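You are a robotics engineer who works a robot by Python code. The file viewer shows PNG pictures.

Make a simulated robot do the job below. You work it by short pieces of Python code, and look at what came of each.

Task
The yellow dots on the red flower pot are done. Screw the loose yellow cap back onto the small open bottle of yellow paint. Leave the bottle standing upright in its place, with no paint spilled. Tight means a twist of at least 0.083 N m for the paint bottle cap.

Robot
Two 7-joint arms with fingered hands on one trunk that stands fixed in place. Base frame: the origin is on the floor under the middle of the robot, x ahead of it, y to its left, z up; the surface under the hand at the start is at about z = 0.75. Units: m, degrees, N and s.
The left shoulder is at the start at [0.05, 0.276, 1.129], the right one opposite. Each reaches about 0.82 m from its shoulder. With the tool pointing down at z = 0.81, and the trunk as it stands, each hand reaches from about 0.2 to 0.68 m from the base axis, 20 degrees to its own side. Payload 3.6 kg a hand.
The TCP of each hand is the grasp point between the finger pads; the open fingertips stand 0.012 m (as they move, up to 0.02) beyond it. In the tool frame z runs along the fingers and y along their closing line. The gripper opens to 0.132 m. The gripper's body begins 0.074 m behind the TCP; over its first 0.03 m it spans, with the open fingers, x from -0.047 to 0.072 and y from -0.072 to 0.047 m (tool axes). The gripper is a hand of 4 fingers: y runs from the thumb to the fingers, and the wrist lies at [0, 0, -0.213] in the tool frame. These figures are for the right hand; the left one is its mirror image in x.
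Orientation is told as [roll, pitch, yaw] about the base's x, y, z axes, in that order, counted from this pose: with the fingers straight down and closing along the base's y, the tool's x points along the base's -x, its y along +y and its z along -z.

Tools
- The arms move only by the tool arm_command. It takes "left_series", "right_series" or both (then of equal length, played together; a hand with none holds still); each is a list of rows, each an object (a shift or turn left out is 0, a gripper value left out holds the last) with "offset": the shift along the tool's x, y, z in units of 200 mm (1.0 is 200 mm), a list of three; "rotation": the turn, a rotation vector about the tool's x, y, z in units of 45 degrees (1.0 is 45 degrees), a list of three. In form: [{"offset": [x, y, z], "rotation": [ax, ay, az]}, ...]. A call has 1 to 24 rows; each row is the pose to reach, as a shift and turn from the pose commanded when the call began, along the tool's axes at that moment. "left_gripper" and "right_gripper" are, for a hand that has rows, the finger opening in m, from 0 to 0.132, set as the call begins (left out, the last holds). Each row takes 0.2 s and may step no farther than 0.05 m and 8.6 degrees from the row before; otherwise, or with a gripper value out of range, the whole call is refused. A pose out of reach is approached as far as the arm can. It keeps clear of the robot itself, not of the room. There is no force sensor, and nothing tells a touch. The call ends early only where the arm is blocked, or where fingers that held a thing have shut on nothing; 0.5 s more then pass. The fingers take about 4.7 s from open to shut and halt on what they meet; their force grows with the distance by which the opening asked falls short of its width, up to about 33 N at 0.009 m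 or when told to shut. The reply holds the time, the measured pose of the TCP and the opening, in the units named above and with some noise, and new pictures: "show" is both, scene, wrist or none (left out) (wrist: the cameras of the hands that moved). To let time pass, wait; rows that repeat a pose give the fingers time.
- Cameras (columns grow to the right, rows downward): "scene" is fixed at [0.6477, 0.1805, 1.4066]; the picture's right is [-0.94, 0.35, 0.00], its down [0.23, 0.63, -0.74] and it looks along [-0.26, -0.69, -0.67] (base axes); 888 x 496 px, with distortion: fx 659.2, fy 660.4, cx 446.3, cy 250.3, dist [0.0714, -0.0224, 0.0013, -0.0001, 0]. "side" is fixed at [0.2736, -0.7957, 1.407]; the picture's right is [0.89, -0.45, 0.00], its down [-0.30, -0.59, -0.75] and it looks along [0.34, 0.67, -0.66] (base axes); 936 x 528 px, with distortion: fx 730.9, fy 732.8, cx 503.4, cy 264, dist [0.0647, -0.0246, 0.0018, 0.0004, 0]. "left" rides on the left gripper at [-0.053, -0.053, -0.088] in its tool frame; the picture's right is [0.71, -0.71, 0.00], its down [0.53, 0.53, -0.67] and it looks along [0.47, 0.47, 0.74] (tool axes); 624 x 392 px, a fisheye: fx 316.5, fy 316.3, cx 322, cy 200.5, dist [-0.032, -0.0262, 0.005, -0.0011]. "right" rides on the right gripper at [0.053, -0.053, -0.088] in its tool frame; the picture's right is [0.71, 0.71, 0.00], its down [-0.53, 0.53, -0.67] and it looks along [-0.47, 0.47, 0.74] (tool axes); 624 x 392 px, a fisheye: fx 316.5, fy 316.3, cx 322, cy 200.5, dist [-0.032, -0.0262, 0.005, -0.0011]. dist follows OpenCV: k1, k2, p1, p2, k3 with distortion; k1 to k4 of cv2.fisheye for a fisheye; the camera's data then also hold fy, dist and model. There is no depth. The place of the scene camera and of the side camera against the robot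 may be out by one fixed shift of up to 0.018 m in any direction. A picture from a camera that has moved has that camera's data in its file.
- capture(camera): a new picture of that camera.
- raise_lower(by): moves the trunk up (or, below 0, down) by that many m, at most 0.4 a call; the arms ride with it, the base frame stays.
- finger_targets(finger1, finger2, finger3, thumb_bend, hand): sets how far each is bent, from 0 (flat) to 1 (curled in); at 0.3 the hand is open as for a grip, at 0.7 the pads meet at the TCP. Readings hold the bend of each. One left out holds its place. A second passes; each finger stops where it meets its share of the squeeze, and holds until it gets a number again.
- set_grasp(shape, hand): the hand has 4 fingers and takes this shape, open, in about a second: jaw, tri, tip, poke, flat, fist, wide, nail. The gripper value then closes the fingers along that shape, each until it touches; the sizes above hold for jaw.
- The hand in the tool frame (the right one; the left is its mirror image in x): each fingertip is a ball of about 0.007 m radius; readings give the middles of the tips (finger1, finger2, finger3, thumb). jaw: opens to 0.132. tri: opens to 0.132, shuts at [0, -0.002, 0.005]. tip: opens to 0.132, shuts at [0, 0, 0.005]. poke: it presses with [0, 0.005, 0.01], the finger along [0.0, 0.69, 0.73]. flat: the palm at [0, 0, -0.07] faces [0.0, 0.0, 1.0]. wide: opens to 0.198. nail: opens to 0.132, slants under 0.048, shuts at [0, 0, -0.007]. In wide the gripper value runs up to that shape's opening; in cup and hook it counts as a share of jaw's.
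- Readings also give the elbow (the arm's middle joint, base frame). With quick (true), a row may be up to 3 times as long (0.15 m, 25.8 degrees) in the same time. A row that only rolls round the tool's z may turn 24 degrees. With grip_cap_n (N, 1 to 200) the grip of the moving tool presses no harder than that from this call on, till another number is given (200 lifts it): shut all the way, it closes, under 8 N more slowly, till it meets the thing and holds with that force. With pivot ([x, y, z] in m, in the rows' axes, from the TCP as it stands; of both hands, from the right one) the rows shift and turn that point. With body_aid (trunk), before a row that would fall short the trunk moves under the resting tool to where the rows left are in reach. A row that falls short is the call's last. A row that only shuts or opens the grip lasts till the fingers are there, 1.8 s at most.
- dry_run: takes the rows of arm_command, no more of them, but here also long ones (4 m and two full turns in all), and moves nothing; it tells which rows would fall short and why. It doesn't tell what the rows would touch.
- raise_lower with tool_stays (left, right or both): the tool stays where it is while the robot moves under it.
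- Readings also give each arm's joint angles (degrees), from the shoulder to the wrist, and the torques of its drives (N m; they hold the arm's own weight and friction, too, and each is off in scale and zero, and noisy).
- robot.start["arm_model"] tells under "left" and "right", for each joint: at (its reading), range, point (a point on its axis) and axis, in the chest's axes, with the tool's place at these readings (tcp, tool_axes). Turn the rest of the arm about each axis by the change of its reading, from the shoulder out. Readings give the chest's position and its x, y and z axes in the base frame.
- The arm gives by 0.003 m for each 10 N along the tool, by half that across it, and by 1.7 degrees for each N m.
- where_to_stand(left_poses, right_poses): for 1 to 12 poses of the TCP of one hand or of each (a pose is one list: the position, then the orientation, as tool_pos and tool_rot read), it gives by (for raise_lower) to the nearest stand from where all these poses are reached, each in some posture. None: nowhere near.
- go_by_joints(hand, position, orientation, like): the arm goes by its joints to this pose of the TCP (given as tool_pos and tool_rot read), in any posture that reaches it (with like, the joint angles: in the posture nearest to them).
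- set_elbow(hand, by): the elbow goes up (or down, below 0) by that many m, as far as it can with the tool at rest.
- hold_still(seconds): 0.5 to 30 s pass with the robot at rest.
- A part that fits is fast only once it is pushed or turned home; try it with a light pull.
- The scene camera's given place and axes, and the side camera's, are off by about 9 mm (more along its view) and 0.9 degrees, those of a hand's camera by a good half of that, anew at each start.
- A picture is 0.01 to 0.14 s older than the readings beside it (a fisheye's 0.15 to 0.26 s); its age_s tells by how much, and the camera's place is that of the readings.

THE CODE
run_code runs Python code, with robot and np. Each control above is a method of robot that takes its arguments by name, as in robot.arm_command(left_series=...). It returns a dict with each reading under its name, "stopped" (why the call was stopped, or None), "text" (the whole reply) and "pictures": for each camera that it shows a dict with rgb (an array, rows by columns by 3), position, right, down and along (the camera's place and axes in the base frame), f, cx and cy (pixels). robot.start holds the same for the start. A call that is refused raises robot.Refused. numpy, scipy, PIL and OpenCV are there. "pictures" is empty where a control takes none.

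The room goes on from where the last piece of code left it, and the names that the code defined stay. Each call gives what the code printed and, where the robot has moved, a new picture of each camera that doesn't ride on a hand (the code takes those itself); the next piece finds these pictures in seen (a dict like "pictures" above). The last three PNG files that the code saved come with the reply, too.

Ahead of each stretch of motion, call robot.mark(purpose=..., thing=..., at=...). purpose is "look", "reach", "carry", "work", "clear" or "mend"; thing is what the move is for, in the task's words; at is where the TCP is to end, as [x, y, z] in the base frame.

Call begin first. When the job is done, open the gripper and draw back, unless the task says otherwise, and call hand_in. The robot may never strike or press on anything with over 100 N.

Request:
begin()

```text
The code runs in /workdir/runs/start0.
t: 0.0
left_tool_pos: [0.4181, -0.0276, 0.9877]
left_tool_rot: [0.0, 0.1, 0.1]
left_opening: 0.1319
left_shape: jaw
left_bend: [0.3, 0.3, 0.3, 0.3]
left_fingertips: [[-0.073, -0.0001, 0.0051], [0.0004, 0.073, 0.005], [0.0736, 0.0001, 0.0054], [0.0007, -0.0732, 0.0055]]
left_joint angles: [92.1, 17.9, -58.9, 84.9, -91.6, 103.8, -5.3]
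left_joint torques: [14.36, 3.3, 5.32, -0.29, -0.15, -0.07, 0.02]
left_elbow: [0.3603, 0.2522, 1.1327]
right_tool_pos: [0.3617, -0.4486, 0.9789]
right_tool_rot: [0.1, 0.1, 0.0]
right_opening: 0.1321
right_shape: jaw
right_bend: [0.3, 0.3, 0.3, 0.3]
right_fingertips: [[0.0717, 0.0002, 0.0039], [-0.0001, 0.0724, 0.0051], [-0.0716, 0.0006, 0.005], [0.0, -0.0732, 0.0054]]
right_joint angles: [32.0, 92.2, -15.3, 115.3, -80.8, 99.8, 124.6]
right_joint torques: [6.02, 8.8, 4.73, -0.46, -0.08, -0.22, -0.01]
right_elbow: [0.1116, -0.5818, 1.1409]
trunk travel left (down, up): [-0.387, 0.289]
chest position: [0.011, -0.0005, 1.1093]
chest axes: [[0.999, 0.0002, -0.0446], [-0.0002, 1.0, 0.0001], [0.0446, -0.0001, 0.999]]
at 0 s; pictures: scene, side
```

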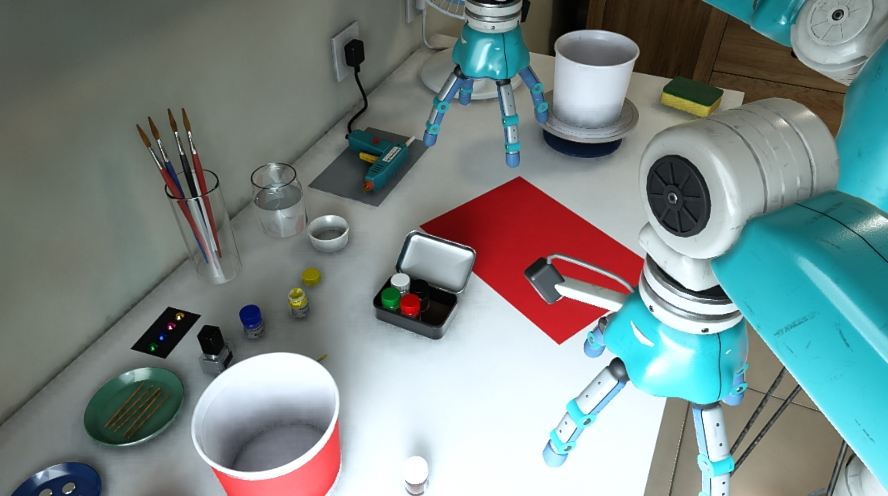

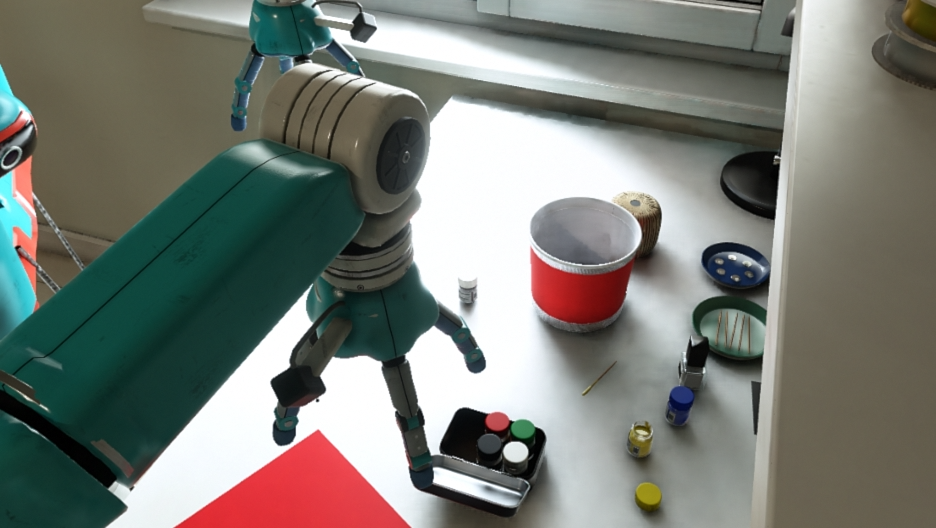

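```python
import cv2, json
from PIL import Image
S=robot.start
print(S.keys())
for k,v in S['pictures'].items():
    print(k,{a:(b if a!='rgb' else b.shape) for a,b in v.items()})
print(json.dumps(S['arm_model'],default=lambda o:np.array(o).tolist()))
def crop(p,box,s,name):
    im=Image.fromarray(p['rgb']).crop(box)
    im=im.resize((im.width*s,im.height*s),Image.BICUBIC); im.save(name)
crop(S['pictures']['scene'],(230,240,370,350),7,'a.png')
crop(S['pictures']['side'],(590,380,730,528),6,'b.png')
```

```text
dict_keys(['stopped', 'text', 't', 'left_tool_pos', 'left_tool_rot', 'left_opening', 'left_shape', 'left_bend', 'left_fingertips', 'left_joint angles', 'left_joint torques', 'left_elbow', 'right_tool_pos', 'right_tool_rot', 'right_opening', 'right_shape', 'right_bend', 'right_fingertips', 'right_joint angles', 'right_joint torques', 'right_elbow', 'trunk travel left (down, up)', 'chest position', 'chest axes', 'pictures', 'arm_model'])
scene {'position': array([0.6477, 0.1805, 1.4066]), 'right': array([-0.9373,  0.3486,  0.    ]), 'down': array([ 0.2342,  0.6296, -0.7408]), 'along': array([-0.2582, -0.6943, -0.6718]), 'f': 659.2, 'cx': 446.3, 'cy': 250.3, 'fy': 660.4, 'dist': array([ 0.0714, -0.0224,  0.0013, -0.0001,  0.    ]), 'model': 'radial', 'age_s': 0.02, 'rgb': (496, 888, 3)}
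right {'position': array([ 0.3086, -0.5009,  1.0662]), 'right': array([-7.073e-01,  7.069e-01,  6.000e-04]), 'down': array([0.5265, 0.5264, 0.6676]), 'along': array([ 0.4716,  0.4725, -0.7445]), 'f': 316.5, 'cx': 322.0, 'cy': 200.5, 'fy': 316.3, 'dist': array([-0.032 , -0.0262,  0.005 , -0.0011]), 'model': 'fisheye', 'age_s': 0.191, 'rgb': (392, 624, 3)}
left {'position': array([ 0.4727, -0.0809,  1.0754]), 'right': array([-7.069e-01, -7.073e-01,  4.000e-04]), 'down': array([-0.5261,  0.5263,  0.668 ]), 'along': array([-0.4727,  0.4721, -0.7441]), 'f': 316.5, 'cx': 322.0, 'cy': 200.5, 'fy': 316.3, 'dist': array([-0.032 , -0.0262,  0.005 , -0.0011]), 'model': 'fisheye', 'age_s': 0.173, 'rgb': (392, 624, 3)}
side {'position': array([ 0.2736, -0.7957,  1.407 ]), 'right': array([ 0.8907, -0.4546,  0.    ]), 'down': array([-0.3002, -0.5882, -0.7509]), 'along': array([ 0.3413,  0.6688, -0.6604]), 'f': 730.9, 'cx': 503.4, 'cy': 264.0, 'fy': 732.8, 'dist': array([ 0.0647, -0.0246,  0.0018,  0.0004,  0.    ]), 'model': 'radial', 'age_s': 0.029, 'rgb': (528, 936, 3)}
{"left": {"at": [92.05, 17.87, -58.92, 84.94, -91.6, 103.82, -5.3], "range": [[-66.0, 170.0], [-23.0, 147.0], [-147.0, 147.0], [2.0, 144.0], [-164.0, 164.0], [-115.0, 115.0], [-172.0, 172.0]], "point": [[0.019, 0.2146, 0.0015], [0.0391, 0.2765, 0.0214], [0.1326, 0.2766, 0.025], [0.3506, 0.2485, 0.0404], [0.387, 0.1619, 0.0633], [0.4026, -0.0274, 0.1108], [0.405, -0.0274, 0.0558]], "axis": [[0.0002, -0.9554, -0.2955], [-0.0366, -0.2953, 0.9547], [-0.9993, -0.0009, -0.0385], [0.0376, -0.2403, -0.97], [-0.0797, 0.9669, -0.2426], [0.9947, 0.0931, 0.0442], [-0.0444, -0.0001, 0.999]], "slides": [false, false, false, false, false, false, false], "tcp": [0.4121, -0.0274, -0.1019], "tool_axes": [[-0.999, -0.0007, -0.0444], [-0.0008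, 1.0, 0.0001], [0.0444, 0.0001, -0.999]]}, "right": {"at": [31.99, 92.18, -15.26, 115.34, -80.84, 99.75, 124.63], "range": [[-66.0, 170.0], [-23.0, 147.0], [-147.0, 147.0], [2.0, 144.0], [-164.0, 164.0], [-115.0, 115.0], [-172.0, 172.0]], "point": [[0.019, -0.2145, 0.0015], [0.0297, -0.2816, 0.0044], [0.0425, -0.3741, 0.0115], [0.1002, -0.5853, 0.0357], [0.1897, -0.5578, 0.0599], [0.3468, -0.4481, 0.1001], [0.3493, -0.4481, 0.0451]], "axis": [[-0.0002, -0.9553, 0.2956], [-0.8478, -0.1566, -0.5068], [0.1371, -0.9877, 0.0758], [-0.2712, 0.0361, 0.9619], [0.8024, 0.5605, 0.2051], [-0.5681, 0.8226, -0.0256], [0.0445, -0.0003, -0.999]], "slides": [false, false, false, false, false, false, false], "tcp": [0.3563, -0.4481, -0.1126], "tool_axes": [[-0.999, -0.0004, -0.0445], [-0.0003, 1.0, -0.0003], [0.0445, -0.0003, -0.999]]}}
at 0 s; pictures: a.png, b.png
```

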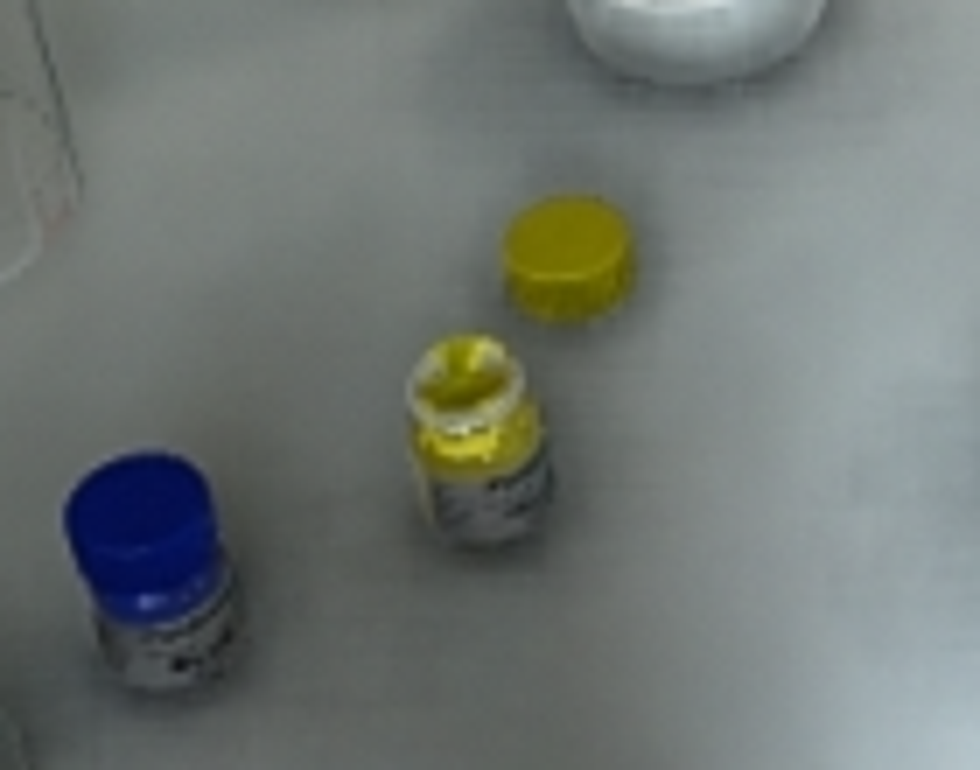

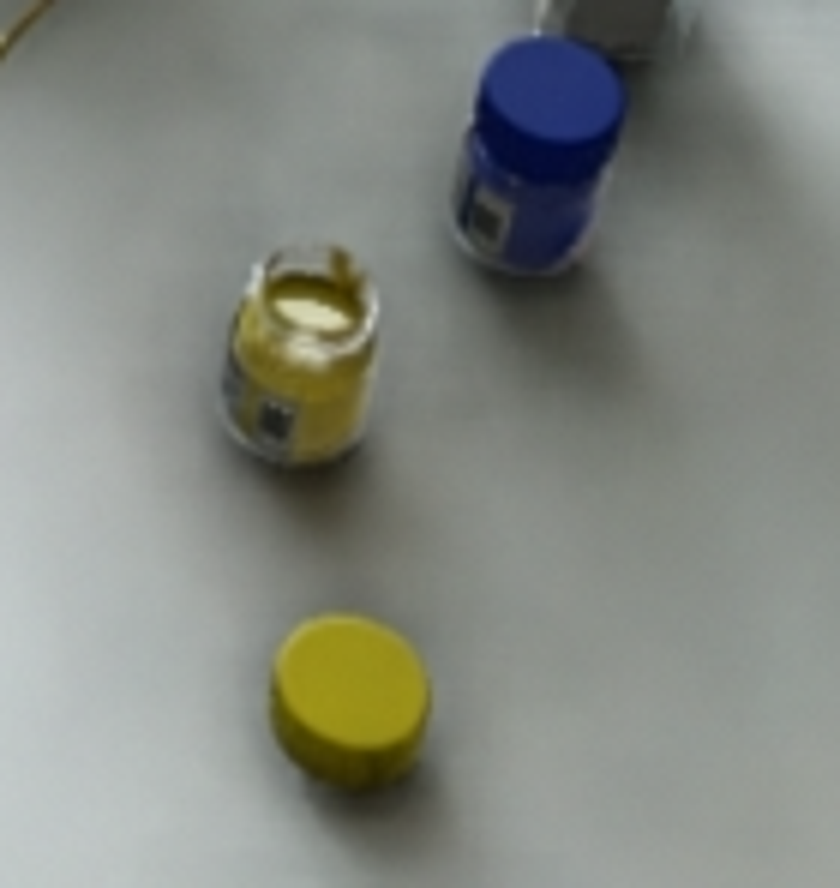

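```python
from scipy.spatial.transform import Rotation as Rot
from scipy.optimize import least_squares
np.set_printoptions(precision=4,suppress=True,linewidth=160)
def Kof(p): return np.array([[p['f'],0,p['cx']],[0,p['fy'],p['cy']],[0,0,1.]])
def Rof(p):
    R=np.array([p['right'],p['down'],p['along']]).T
    u,s,vt=np.linalg.svd(R); return u@vt
def ray(p,uv):
    pt=np.array(uv,float).reshape(1,1,2)
    if p['model']=='fisheye': x=cv2.fisheye.undistortPoints(pt,Kof(p),np.array(p['dist'],float))
    else: x=cv2.undistortPoints(pt,Kof(p),np.array(p['dist'],float))
    d=Rof(p)@np.array([x[0,0,0],x[0,0,1],1.]); return np.array(p['position'],float),d/np.linalg.norm(d)
def proj(p,X):
    X=np.array(X,float).reshape(-1,3)
    Xc=(X-p['position'])@Rof(p)
    if p['model']=='fisheye':
        r=np.hypot(Xc[:,0],Xc[:,1]); th=np.arctan2(r,Xc[:,2]); k=p['dist']
        td=th*(1+k[0]*th**2+k[1]*th**4+k[2]*th**6+k[3]*th**8)
        return np.c_[p['cx']+p['f']*td*Xc[:,0]/r,p['cy']+p['fy']*td*Xc[:,1]/r]
    return cv2.projectPoints(Xc,np.zeros(3),np.zeros(3),Kof(p),np.array(p['dist'],float))[0].reshape(-1,2)
def tri(*rs):
    A=np.zeros((3,3));b=np.zeros(3)
    for o,d in rs:
        M=np.eye(3)-np.outer(d,d);A+=M;b+=M@o
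    X=np.linalg.solve(A,b)
    return X,[float(np.linalg.norm(np.cross(X-o,d))) for o,d in rs]
def onz(p,uv,z):
    o,d=ray(p,uv); return o+d*(z-o[2])/d[2]
sc,sd=S['pictures']['scene'],S['pictures']['side']
def c2(box,s,x,y): return (box[0]+(x+.5)/s-.5,box[1]+(y+.5)/s-.5)
A=lambda x,y:c2((230,240),7,x,y); B=lambda x,y:c2((590,380),6,x,y)
pairs={'cap':(A(567,237),B(351,683)),'mouth':(A(466,381),B(316,297)),'blue':(A(140,502),B(553,90)),
'white':((416,467),(468,281)),'red':((410,300),(497,420)),'green':((390,294),(522,429)),'whitetin':((400,279),(515,451)),'polish':((209,333),(698,341)),'pot':((266,412),(585,232))}
for k,(a,b) in pairs.items(): print(k,tri(ray(sc,a),ray(sd,b)))
for n in ['left','right']:
    Image.fromarray(S['pictures'][n]['rgb']).resize((1248,784),Image.BICUBIC).save(n+'.png')
Image.fromarray(sc['rgb']).resize((1776,992),Image.BICUBIC).save('a.png')
```

```text
cap (array([ 0.5882, -0.5079,  0.7572]), [0.006632421999741289, 0.006632421999741609])
mouth (array([ 0.6159, -0.454 ,  0.7781]), [0.006192989091259046, 0.006192989091258996])
blue (array([ 0.6768, -0.4389,  0.7833]), [0.0061194643494304375, 0.006119464349430445])
white (array([ 0.5481, -0.1669,  0.7766]), [0.0037354668153737093, 0.003735466815373861])
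red (array([ 0.4823, -0.3835,  0.7883]), [0.005176315668429062, 0.005176315668429013])
green (array([ 0.5019, -0.4039,  0.7864]), [0.00633788766108582, 0.006337887661085818])
whitetin (array([ 0.4823, -0.4246,  0.7879]), [0.005778728039545099, 0.0057787280395447315])
polish (array([ 0.7251, -0.3989,  0.805 ]), [0.005748767434171184, 0.005748767434171095])
pot (array([ 0.6777, -0.2294,  0.8548]), [0.0043670045466095535, 0.0043670045466099126])
at 0 s; pictures: left.png, right.png, a.png
```

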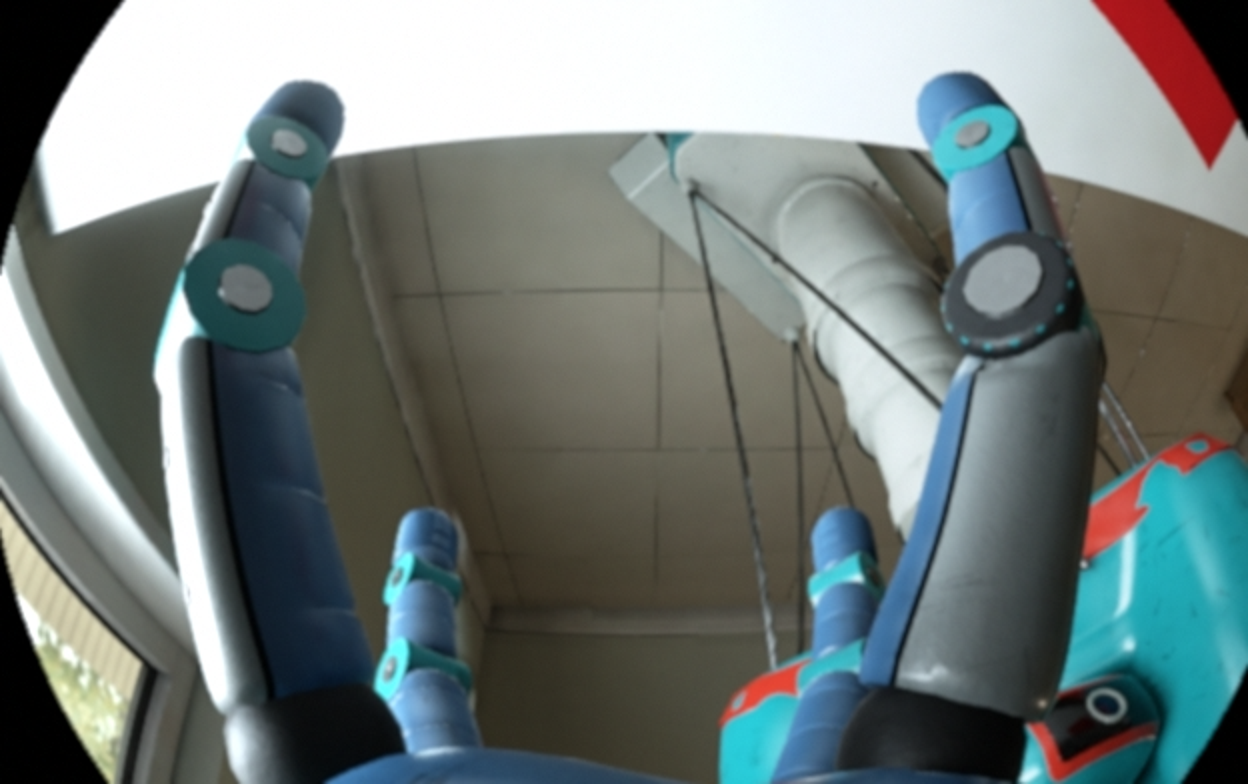

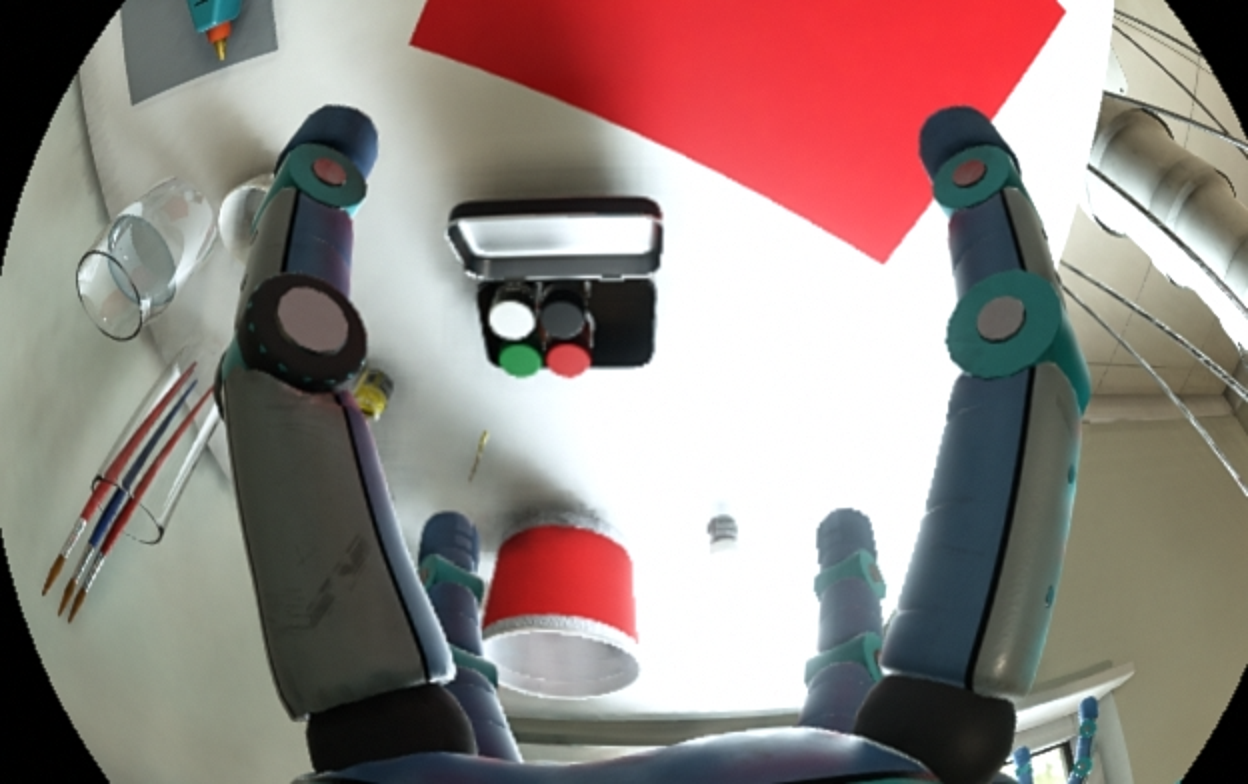

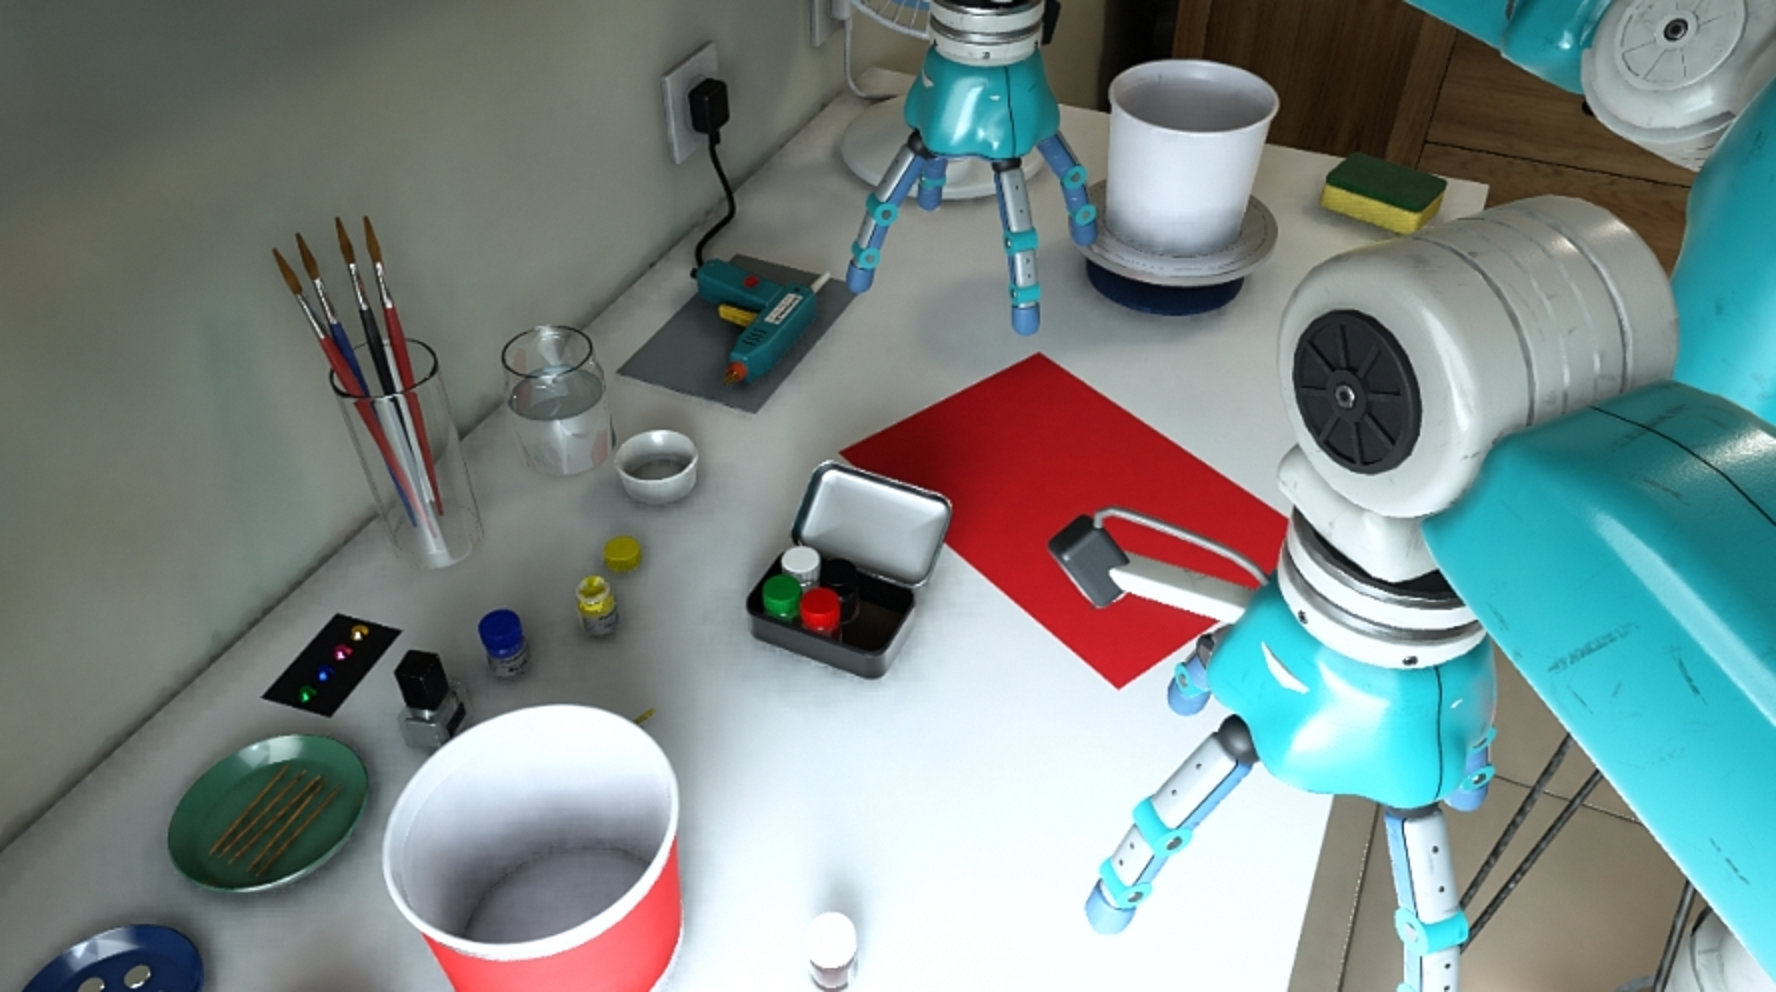

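```python
R0=np.diag([-1.,1,-1])
def R_of(rpy): return Rot.from_euler('xyz',rpy,degrees=True).as_matrix()@R0
def rpy_of(R): return Rot.from_matrix(R@R0.T).as_euler('xyz',degrees=True)
def Rside(az,al,roll=0):
    az,al=np.radians([az,al])
    z=np.array([np.cos(az)*np.cos(al),np.sin(az)*np.cos(al),-np.sin(al)])
    y=np.array([-np.sin(az),np.cos(az),0]); x=np.cross(y,z)
    return np.c_[x,y,z]@Rot.from_euler('z',roll,degrees=True).as_matrix()
r=robot.where_to_stand(right_poses=[[0.588,-0.508,0.76,0,0,0],[0.616,-0.454,0.785,0,0,0]])
print(r)
for al in [0,15,25,35,45]:
  for az in [-70,-60]:
    r=robot.where_to_stand(left_poses=[[0.616,-0.454,0.765]+rpy_of(Rside(az,al)).tolist()])
    print(al,az,r['text'])
```

```text
{'stopped': None, 'text': 'by: None', 'by': None, 'pictures': {}}
solution.py:74: UserWarning: Gimbal lock detected. Setting third angle to zero since it is not possible to uniquely determine all angles.
0 -70 by: None
0 -60 by: None
15 -70 by: None
15 -60 by: None
25 -70 by: None
25 -60 by: None
35 -70 by: None
35 -60 by: None
45 -70 by: None
45 -60 by: None
at 0 s; pictures: scene, side
```

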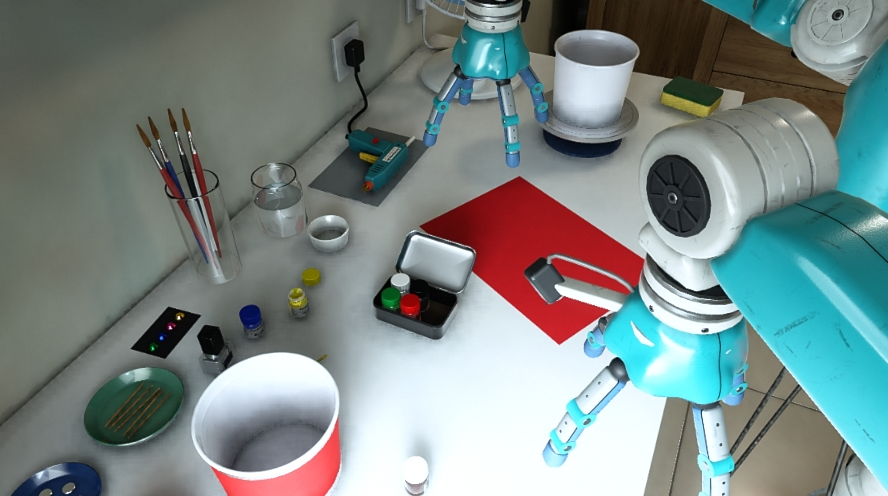

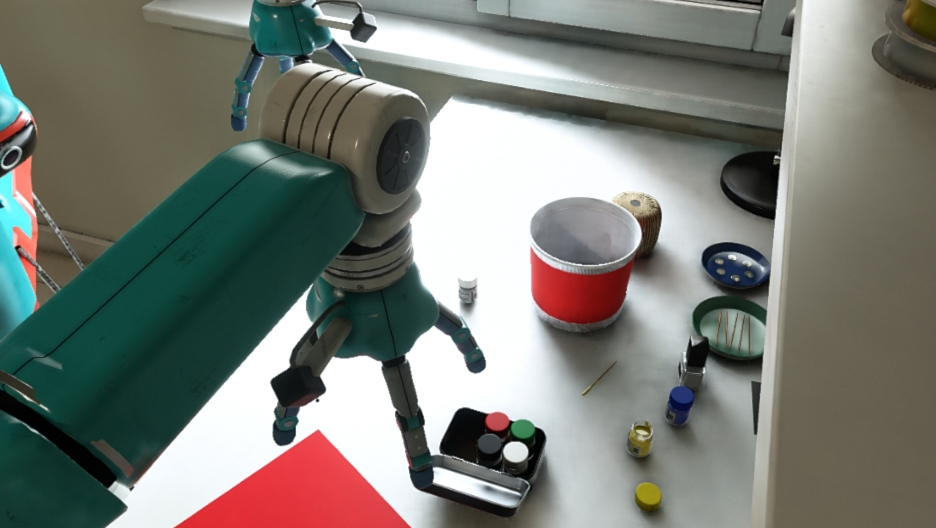

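```python
import warnings; warnings.filterwarnings('ignore')
def row(p0,Rr0,p,R):
    return {'offset':(Rr0.T@(np.array(p)-p0)/0.2).tolist(),'rotation':(Rot.from_matrix(Rr0.T@R).as_rotvec(degrees=True)/45).tolist()}
pR=np.array(S['right_tool_pos']);RR=R_of(S['right_tool_rot'])
pL=np.array(S['left_tool_pos']);RL=R_of(S['left_tool_rot'])
for P in [[0.588,-0.508,0.76],[0.616,-0.454,0.785],[0.606,-0.454,0.785],[0.596,-0.454,0.785]]:
    print(P,robot.where_to_stand(right_poses=[P+[0,0,0]])['text'])
    print(robot.dry_run(right_series=[row(pR,RR,P,R0)])['text'])
for pitch in [-3,-6,-10,-15,-25]:
    print(pitch,[robot.where_to_stand(right_poses=[P+[0,pitch,-20]])['text'] for P in [[0.588,-0.508,0.76],[0.616,-0.454,0.785]]])
```

```text
[0.588, -0.508, 0.76] by: -0.2
every row is in reach
right fingertips at the last pose, as now bent (base frame): [[0.516, -0.508, 0.757], [0.588, -0.436, 0.757], [0.66, -0.508, 0.757], [0.588, -0.581, 0.757]]
[0.616, -0.454, 0.785] by: None
right hand would fall short: row 1 (row 1: the arm is stretched; short by 0.004 m and 0.0 degrees; the last pose is in reach with the trunk moved by -0.05 m; with body_aid the robot looks for a place from which the rows are in reach)
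right fingertips at the last pose, as now bent (base frame): [[0.544, -0.454, 0.782], [0.616, -0.382, 0.782], [0.688, -0.454, 0.782], [0.616, -0.527, 0.782]]
[0.606, -0.454, 0.785] by: -0.2
every row is in reach
right fingertips at the last pose, as now bent (base frame): [[0.534, -0.454, 0.782], [0.606, -0.382, 0.782], [0.678, -0.454, 0.782], [0.606, -0.527, 0.782]]
[0.596, -0.454, 0.785] by: -0.2
every row is in reach
right fingertips at the last pose, as now bent (base frame): [[0.524, -0.454, 0.782], [0.596, -0.382, 0.782], [0.668, -0.454, 0.782], [0.596, -0.527, 0.782]]
-3 ['by: -0.2', 'by: -0.2']
-6 ['by: -0.2', 'by: -0.2']
-10 ['by: -0.2', 'by: -0.2']
-15 ['by: -0.2', 'by: -0.2']
-25 ['by: -0.2', 'by: -0.2']
at 0 s; pictures: scene, side
```

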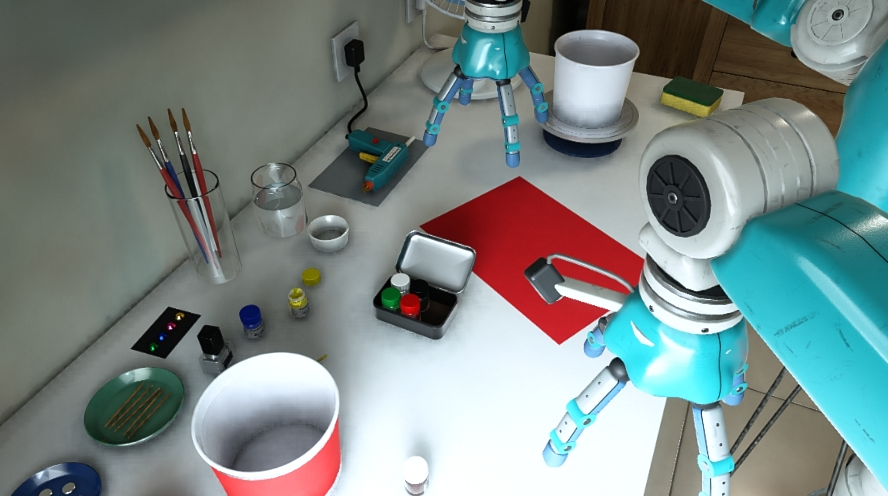

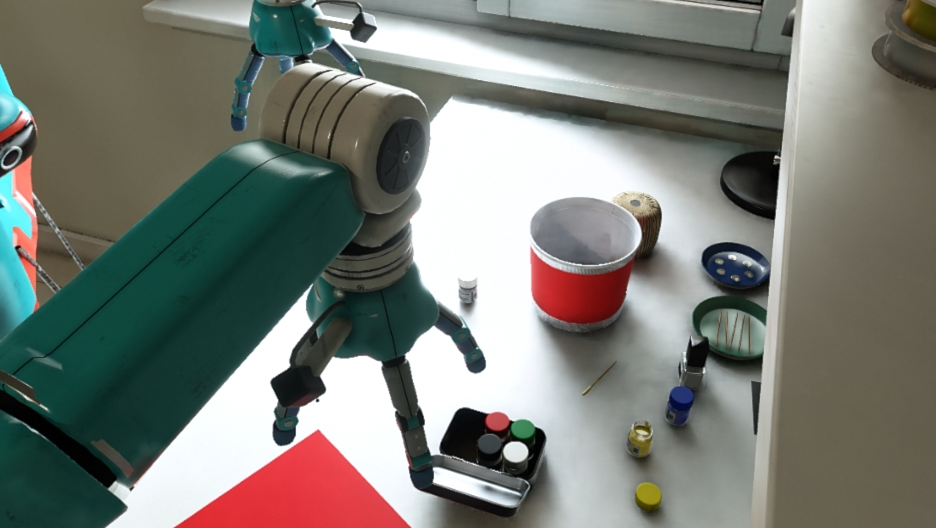

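```python
for x in [0.62,0.625,0.63,0.635,0.64,0.65,0.66,0.68]:
    print(x,robot.dry_run(right_series=[row(pR,RR,[x,-0.454,0.80],R0)])['text'].split('\n')[0])
for P in [[0.58,-0.40,0.765],[0.56,-0.36,0.765],[0.55,-0.32,0.765],[0.53,-0.28,0.765]]:
    print(P,robot.where_to_stand(left_poses=[P+rpy_of(Rside(-52,25)).tolist()])['text'])
import time
def avg(cams=('right',),n=6):
    rs=[];pics={}
    for c in cams:
        ims=[]
        for i in range(n):
            r=robot.capture(camera=c); rs.append(r); ims.append(r['pictures'][c])
        p=dict(ims[-1]); p['rgb']=np.mean([q['rgb'] for q in ims],0).round().astype(np.uint8)
        for k in ['position','right','down','along']: p[k]=np.mean([q[k] for q in ims],0)
        pics[c]=p
    return rs,pics
t=time.time();rs,P0=avg(('right','scene','side'),4);print(time.time()-t)
print(rs[-1]['text'])
```

```text
0.62 right hand would fall short: row 1 (row 1: the arm is stretched; short by 0.005 m and 0.0 degrees; the last pose is in reach with the trunk moved by -0.05 m; with body_aid the robot looks for a place from which the rows are in reach)
0.625 right hand would fall short: row 1 (row 1: the arm is stretched; short by 0.01 m and 0.0 degrees; the last pose is in reach with the trunk moved by -0.05 m; with body_aid the robot looks for a place from which the rows are in reach)
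0.63 right hand would fall short: row 1 (row 1: the arm is stretched; short by 0.015 m and 0.0 degrees; the last pose is in reach with the trunk moved by -0.05 m; with body_aid the robot looks for a place from which the rows are in reach)
0.635 right hand would fall short: row 1 (row 1: the arm is stretched; short by 0.021 m and 0.0 degrees; the last pose is in reach with the trunk moved by -0.1 m; with body_aid the robot looks for a place from which the rows are in reach)
0.64 right hand would fall short: row 1 (row 1: the arm is stretched; short by 0.025 m and 0.0 degrees; the last pose is in reach with the trunk moved by -0.1 m; with body_aid the robot looks for a place from which the rows are in reach)
0.65 right hand would fall short: row 1 (row 1: the arm is stretched; short by 0.036 m and 0.0 degrees; the last pose is in reach with the trunk moved by -0.15 m; with body_aid the robot looks for a place from which the rows are in reach)
0.66 right hand would fall short: row 1 (row 1: the arm is stretched; short by 0.046 m and 0.0 degrees; the last pose is in reach with the trunk moved by -0.25 m; with body_aid the robot looks for a place from which the rows are in reach)
0.68 right hand would fall short: row 1 (row 1: the arm is stretched; short by 0.067 m and 0.0 degrees; no clear posture reaches the last pose from here; with body_aid the robot looks for a place from which the rows are in reach)
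[0.58, -0.4, 0.765] by: None
[0.56, -0.36, 0.765] by: None
[0.55, -0.32, 0.765] by: None
[0.53, -0.28, 0.765] by: -0.3
8.98750114440918
taken
at 0 s; pictures: scene, side
```

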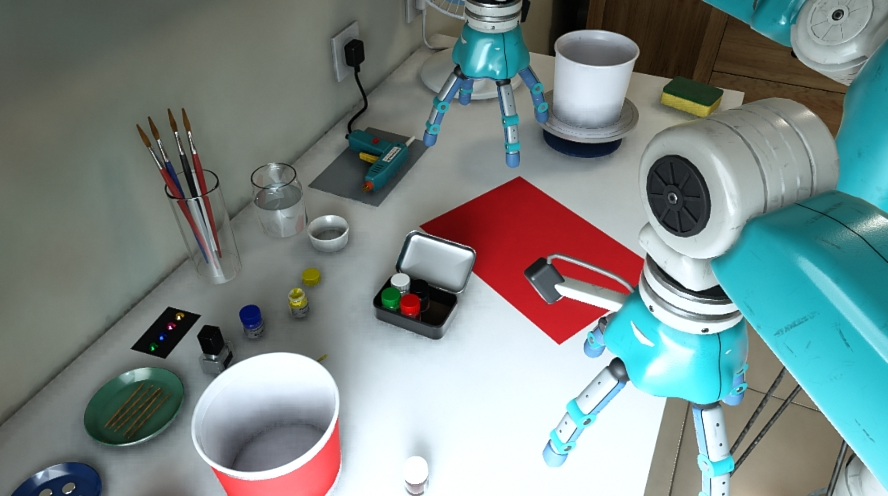

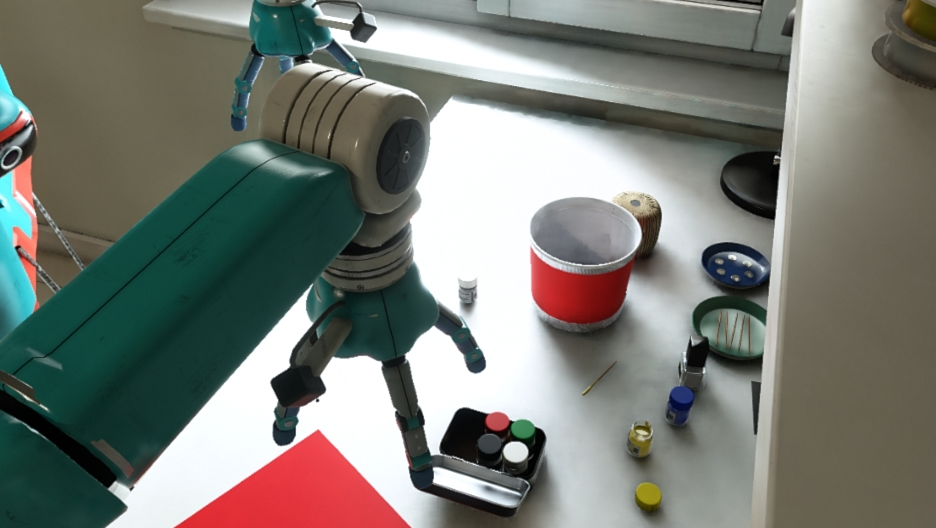

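```python
rc=P0['right']
zt=0.745
for k,uv in {'brushjar':(218,268),'waterjar':(283,222),'dish':(329,238),'wall1':(0,425),'wall2':(180,265),'wall3':(420,48),'edge1':(645,496),'edge2':(667,398),'edge3':(744,92),'tinFL':(376,320),'tinFR':(438,340),'pick':(327,356)}.items(): print(k,onz(sc,uv,zt))
for z in [1.0,1.1,1.2,1.3]:
    print('shelf edge',z,[onz(sd,uv,z) for uv in [(795,5),(778,260),(753,520)]])
print('lidL',tri(ray(sc,(413,231)),ray(rc,(226,102))))
print('lidR',tri(ray(sc,(475,251)),ray(rc,(329,101))))
print('brush',tri(ray(sc,(184,108)),ray(rc,(21,298))),tri(ray(sc,(137,124)),ray(rc,(34,311))))
print('water',tri(ray(sc,(274,176)),ray(rc,(55,147))))
print('paper',tri(ray(sc,(419.5,226.5)),ray(rc,(205,22))),tri(ray(sc,(559.5,344)),ray(rc,(442,131.5))),tri(ray(sc,(559.5,344)),ray(sd,(318,429))))
crop(P0['side'],(636,0,936,528),2,'a.png')
```

```text
brushjar [ 0.7146 -0.5826  0.745 ]
waterjar [ 0.6094 -0.6538  0.745 ]
dish [ 0.551  -0.5917  0.745 ]
wall1 [ 0.9682 -0.4048  0.745 ]
wall2 [ 0.7645 -0.608   0.745 ]
wall3 [ 0.214  -1.1544  0.745 ]
edge1 [ 0.3315 -0.0724  0.745 ]
edge2 [ 0.2385 -0.1678  0.745 ]
edge3 [-0.3248 -0.7359  0.745 ]
tinFL [ 0.5296 -0.4064  0.745 ]
tinFR [ 0.4638 -0.345   0.745 ]
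pick [ 0.6041 -0.3698  0.745 ]
shelf edge 1.0 [array([ 1.0864, -0.0857,  1.    ]), array([ 0.6921, -0.4838,  1.    ]), array([ 0.5119, -0.6567,  1.    ])]
shelf edge 1.1 [array([ 0.8867, -0.2601,  1.1   ]), array([ 0.5893, -0.5604,  1.1   ]), array([ 0.4533, -0.6908,  1.1   ])]
shelf edge 1.2 [array([ 0.687 , -0.4346,  1.2   ]), array([ 0.4865, -0.6371,  1.2   ]), array([ 0.3948, -0.725 ,  1.2   ])]
shelf edge 1.3 [array([ 0.4873, -0.609 ,  1.3   ]), array([ 0.3836, -0.7137,  1.3   ]), array([ 0.3362, -0.7591,  1.3   ])]
lidL (array([ 0.4478, -0.4848,  0.8129]), [0.0017171085338557395, 0.0017171085338556723])
lidR (array([ 0.3836, -0.4179,  0.8131]), [0.0005582035402279, 0.0005582035402279303])
brush (array([ 0.6957, -0.5902,  0.9953]), [0.0008661430737835063, 0.0008661430737834184]) (array([ 0.7491, -0.577 ,  0.9898]), [0.00258584959031777, 0.002585849590317135])
water (array([ 0.6079, -0.6318,  0.8442]), [0.002899821787398876, 0.002899821787398908])
paper (array([ 0.418 , -0.5543,  0.7583]), [3.415988554598233e-07, 3.415988556877755e-07]) (array([ 0.3265, -0.2787,  0.7541]), [0.002722486918758844, 0.002722486918758869]) (array([ 0.3172, -0.2804,  0.7497]), [0.0042878170073863894, 0.00428781700738642])
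at 0 s; pictures: a.png
```

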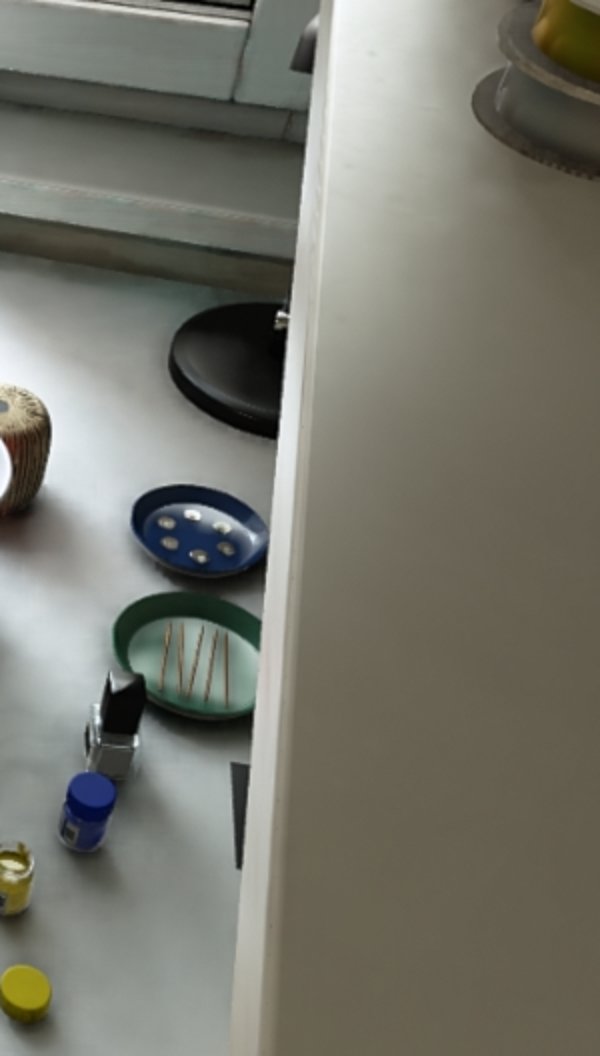

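```python
from PIL import ImageDraw
def overlay(p,box,s,name,curves=(),pts=()):
    im=Image.fromarray(p['rgb']).crop(box); im=im.resize((im.width*s,im.height*s),Image.BICUBIC)
    d=ImageDraw.Draw(im)
    f=lambda uv:[((u-box[0]+.5)*s-.5,(v-box[1]+.5)*s-.5) for u,v in uv]
    for X,c in curves: d.line(f(proj(p,X)),fill=c,width=1)
    for X,c in pts:
        for u,v in f(proj(p,X)): d.line([(u-5,v),(u+5,v)],fill=c); d.line([(u,v-5),(u,v+5)],fill=c)
    if name: im.save(name)
    return im
def circ(c,r,n=72,R=np.eye(3)):
    t=np.linspace(0,2*np.pi,n+1); return np.array(c)+np.c_[r*np.cos(t),r*np.sin(t),0*t]@R.T
tipsL=pL+np.array(S['left_fingertips'])@RL.T; tipsR=pR+np.array(S['right_fingertips'])@RR.T
lc=S['pictures']['left']
pts=[(tipsL,'red'),(tipsR,'red'),([lc['position']],'yellow'),([rc['position']],'yellow')]
overlay(P0['scene'],(400,100,780,496),3,'a.png',pts=pts)
overlay(P0['side'],(200,0,520,528),3,'b.png',pts=pts)
X,e=tri(ray(sc,(545,281)),ray(sd,(364,27)));print(X-pL,e)
```

```text
[ 0.0572 -0.0633  0.1061] [0.0007628049425556524, 0.0007628049425557143]
at 0 s; pictures: a.png, b.png
```

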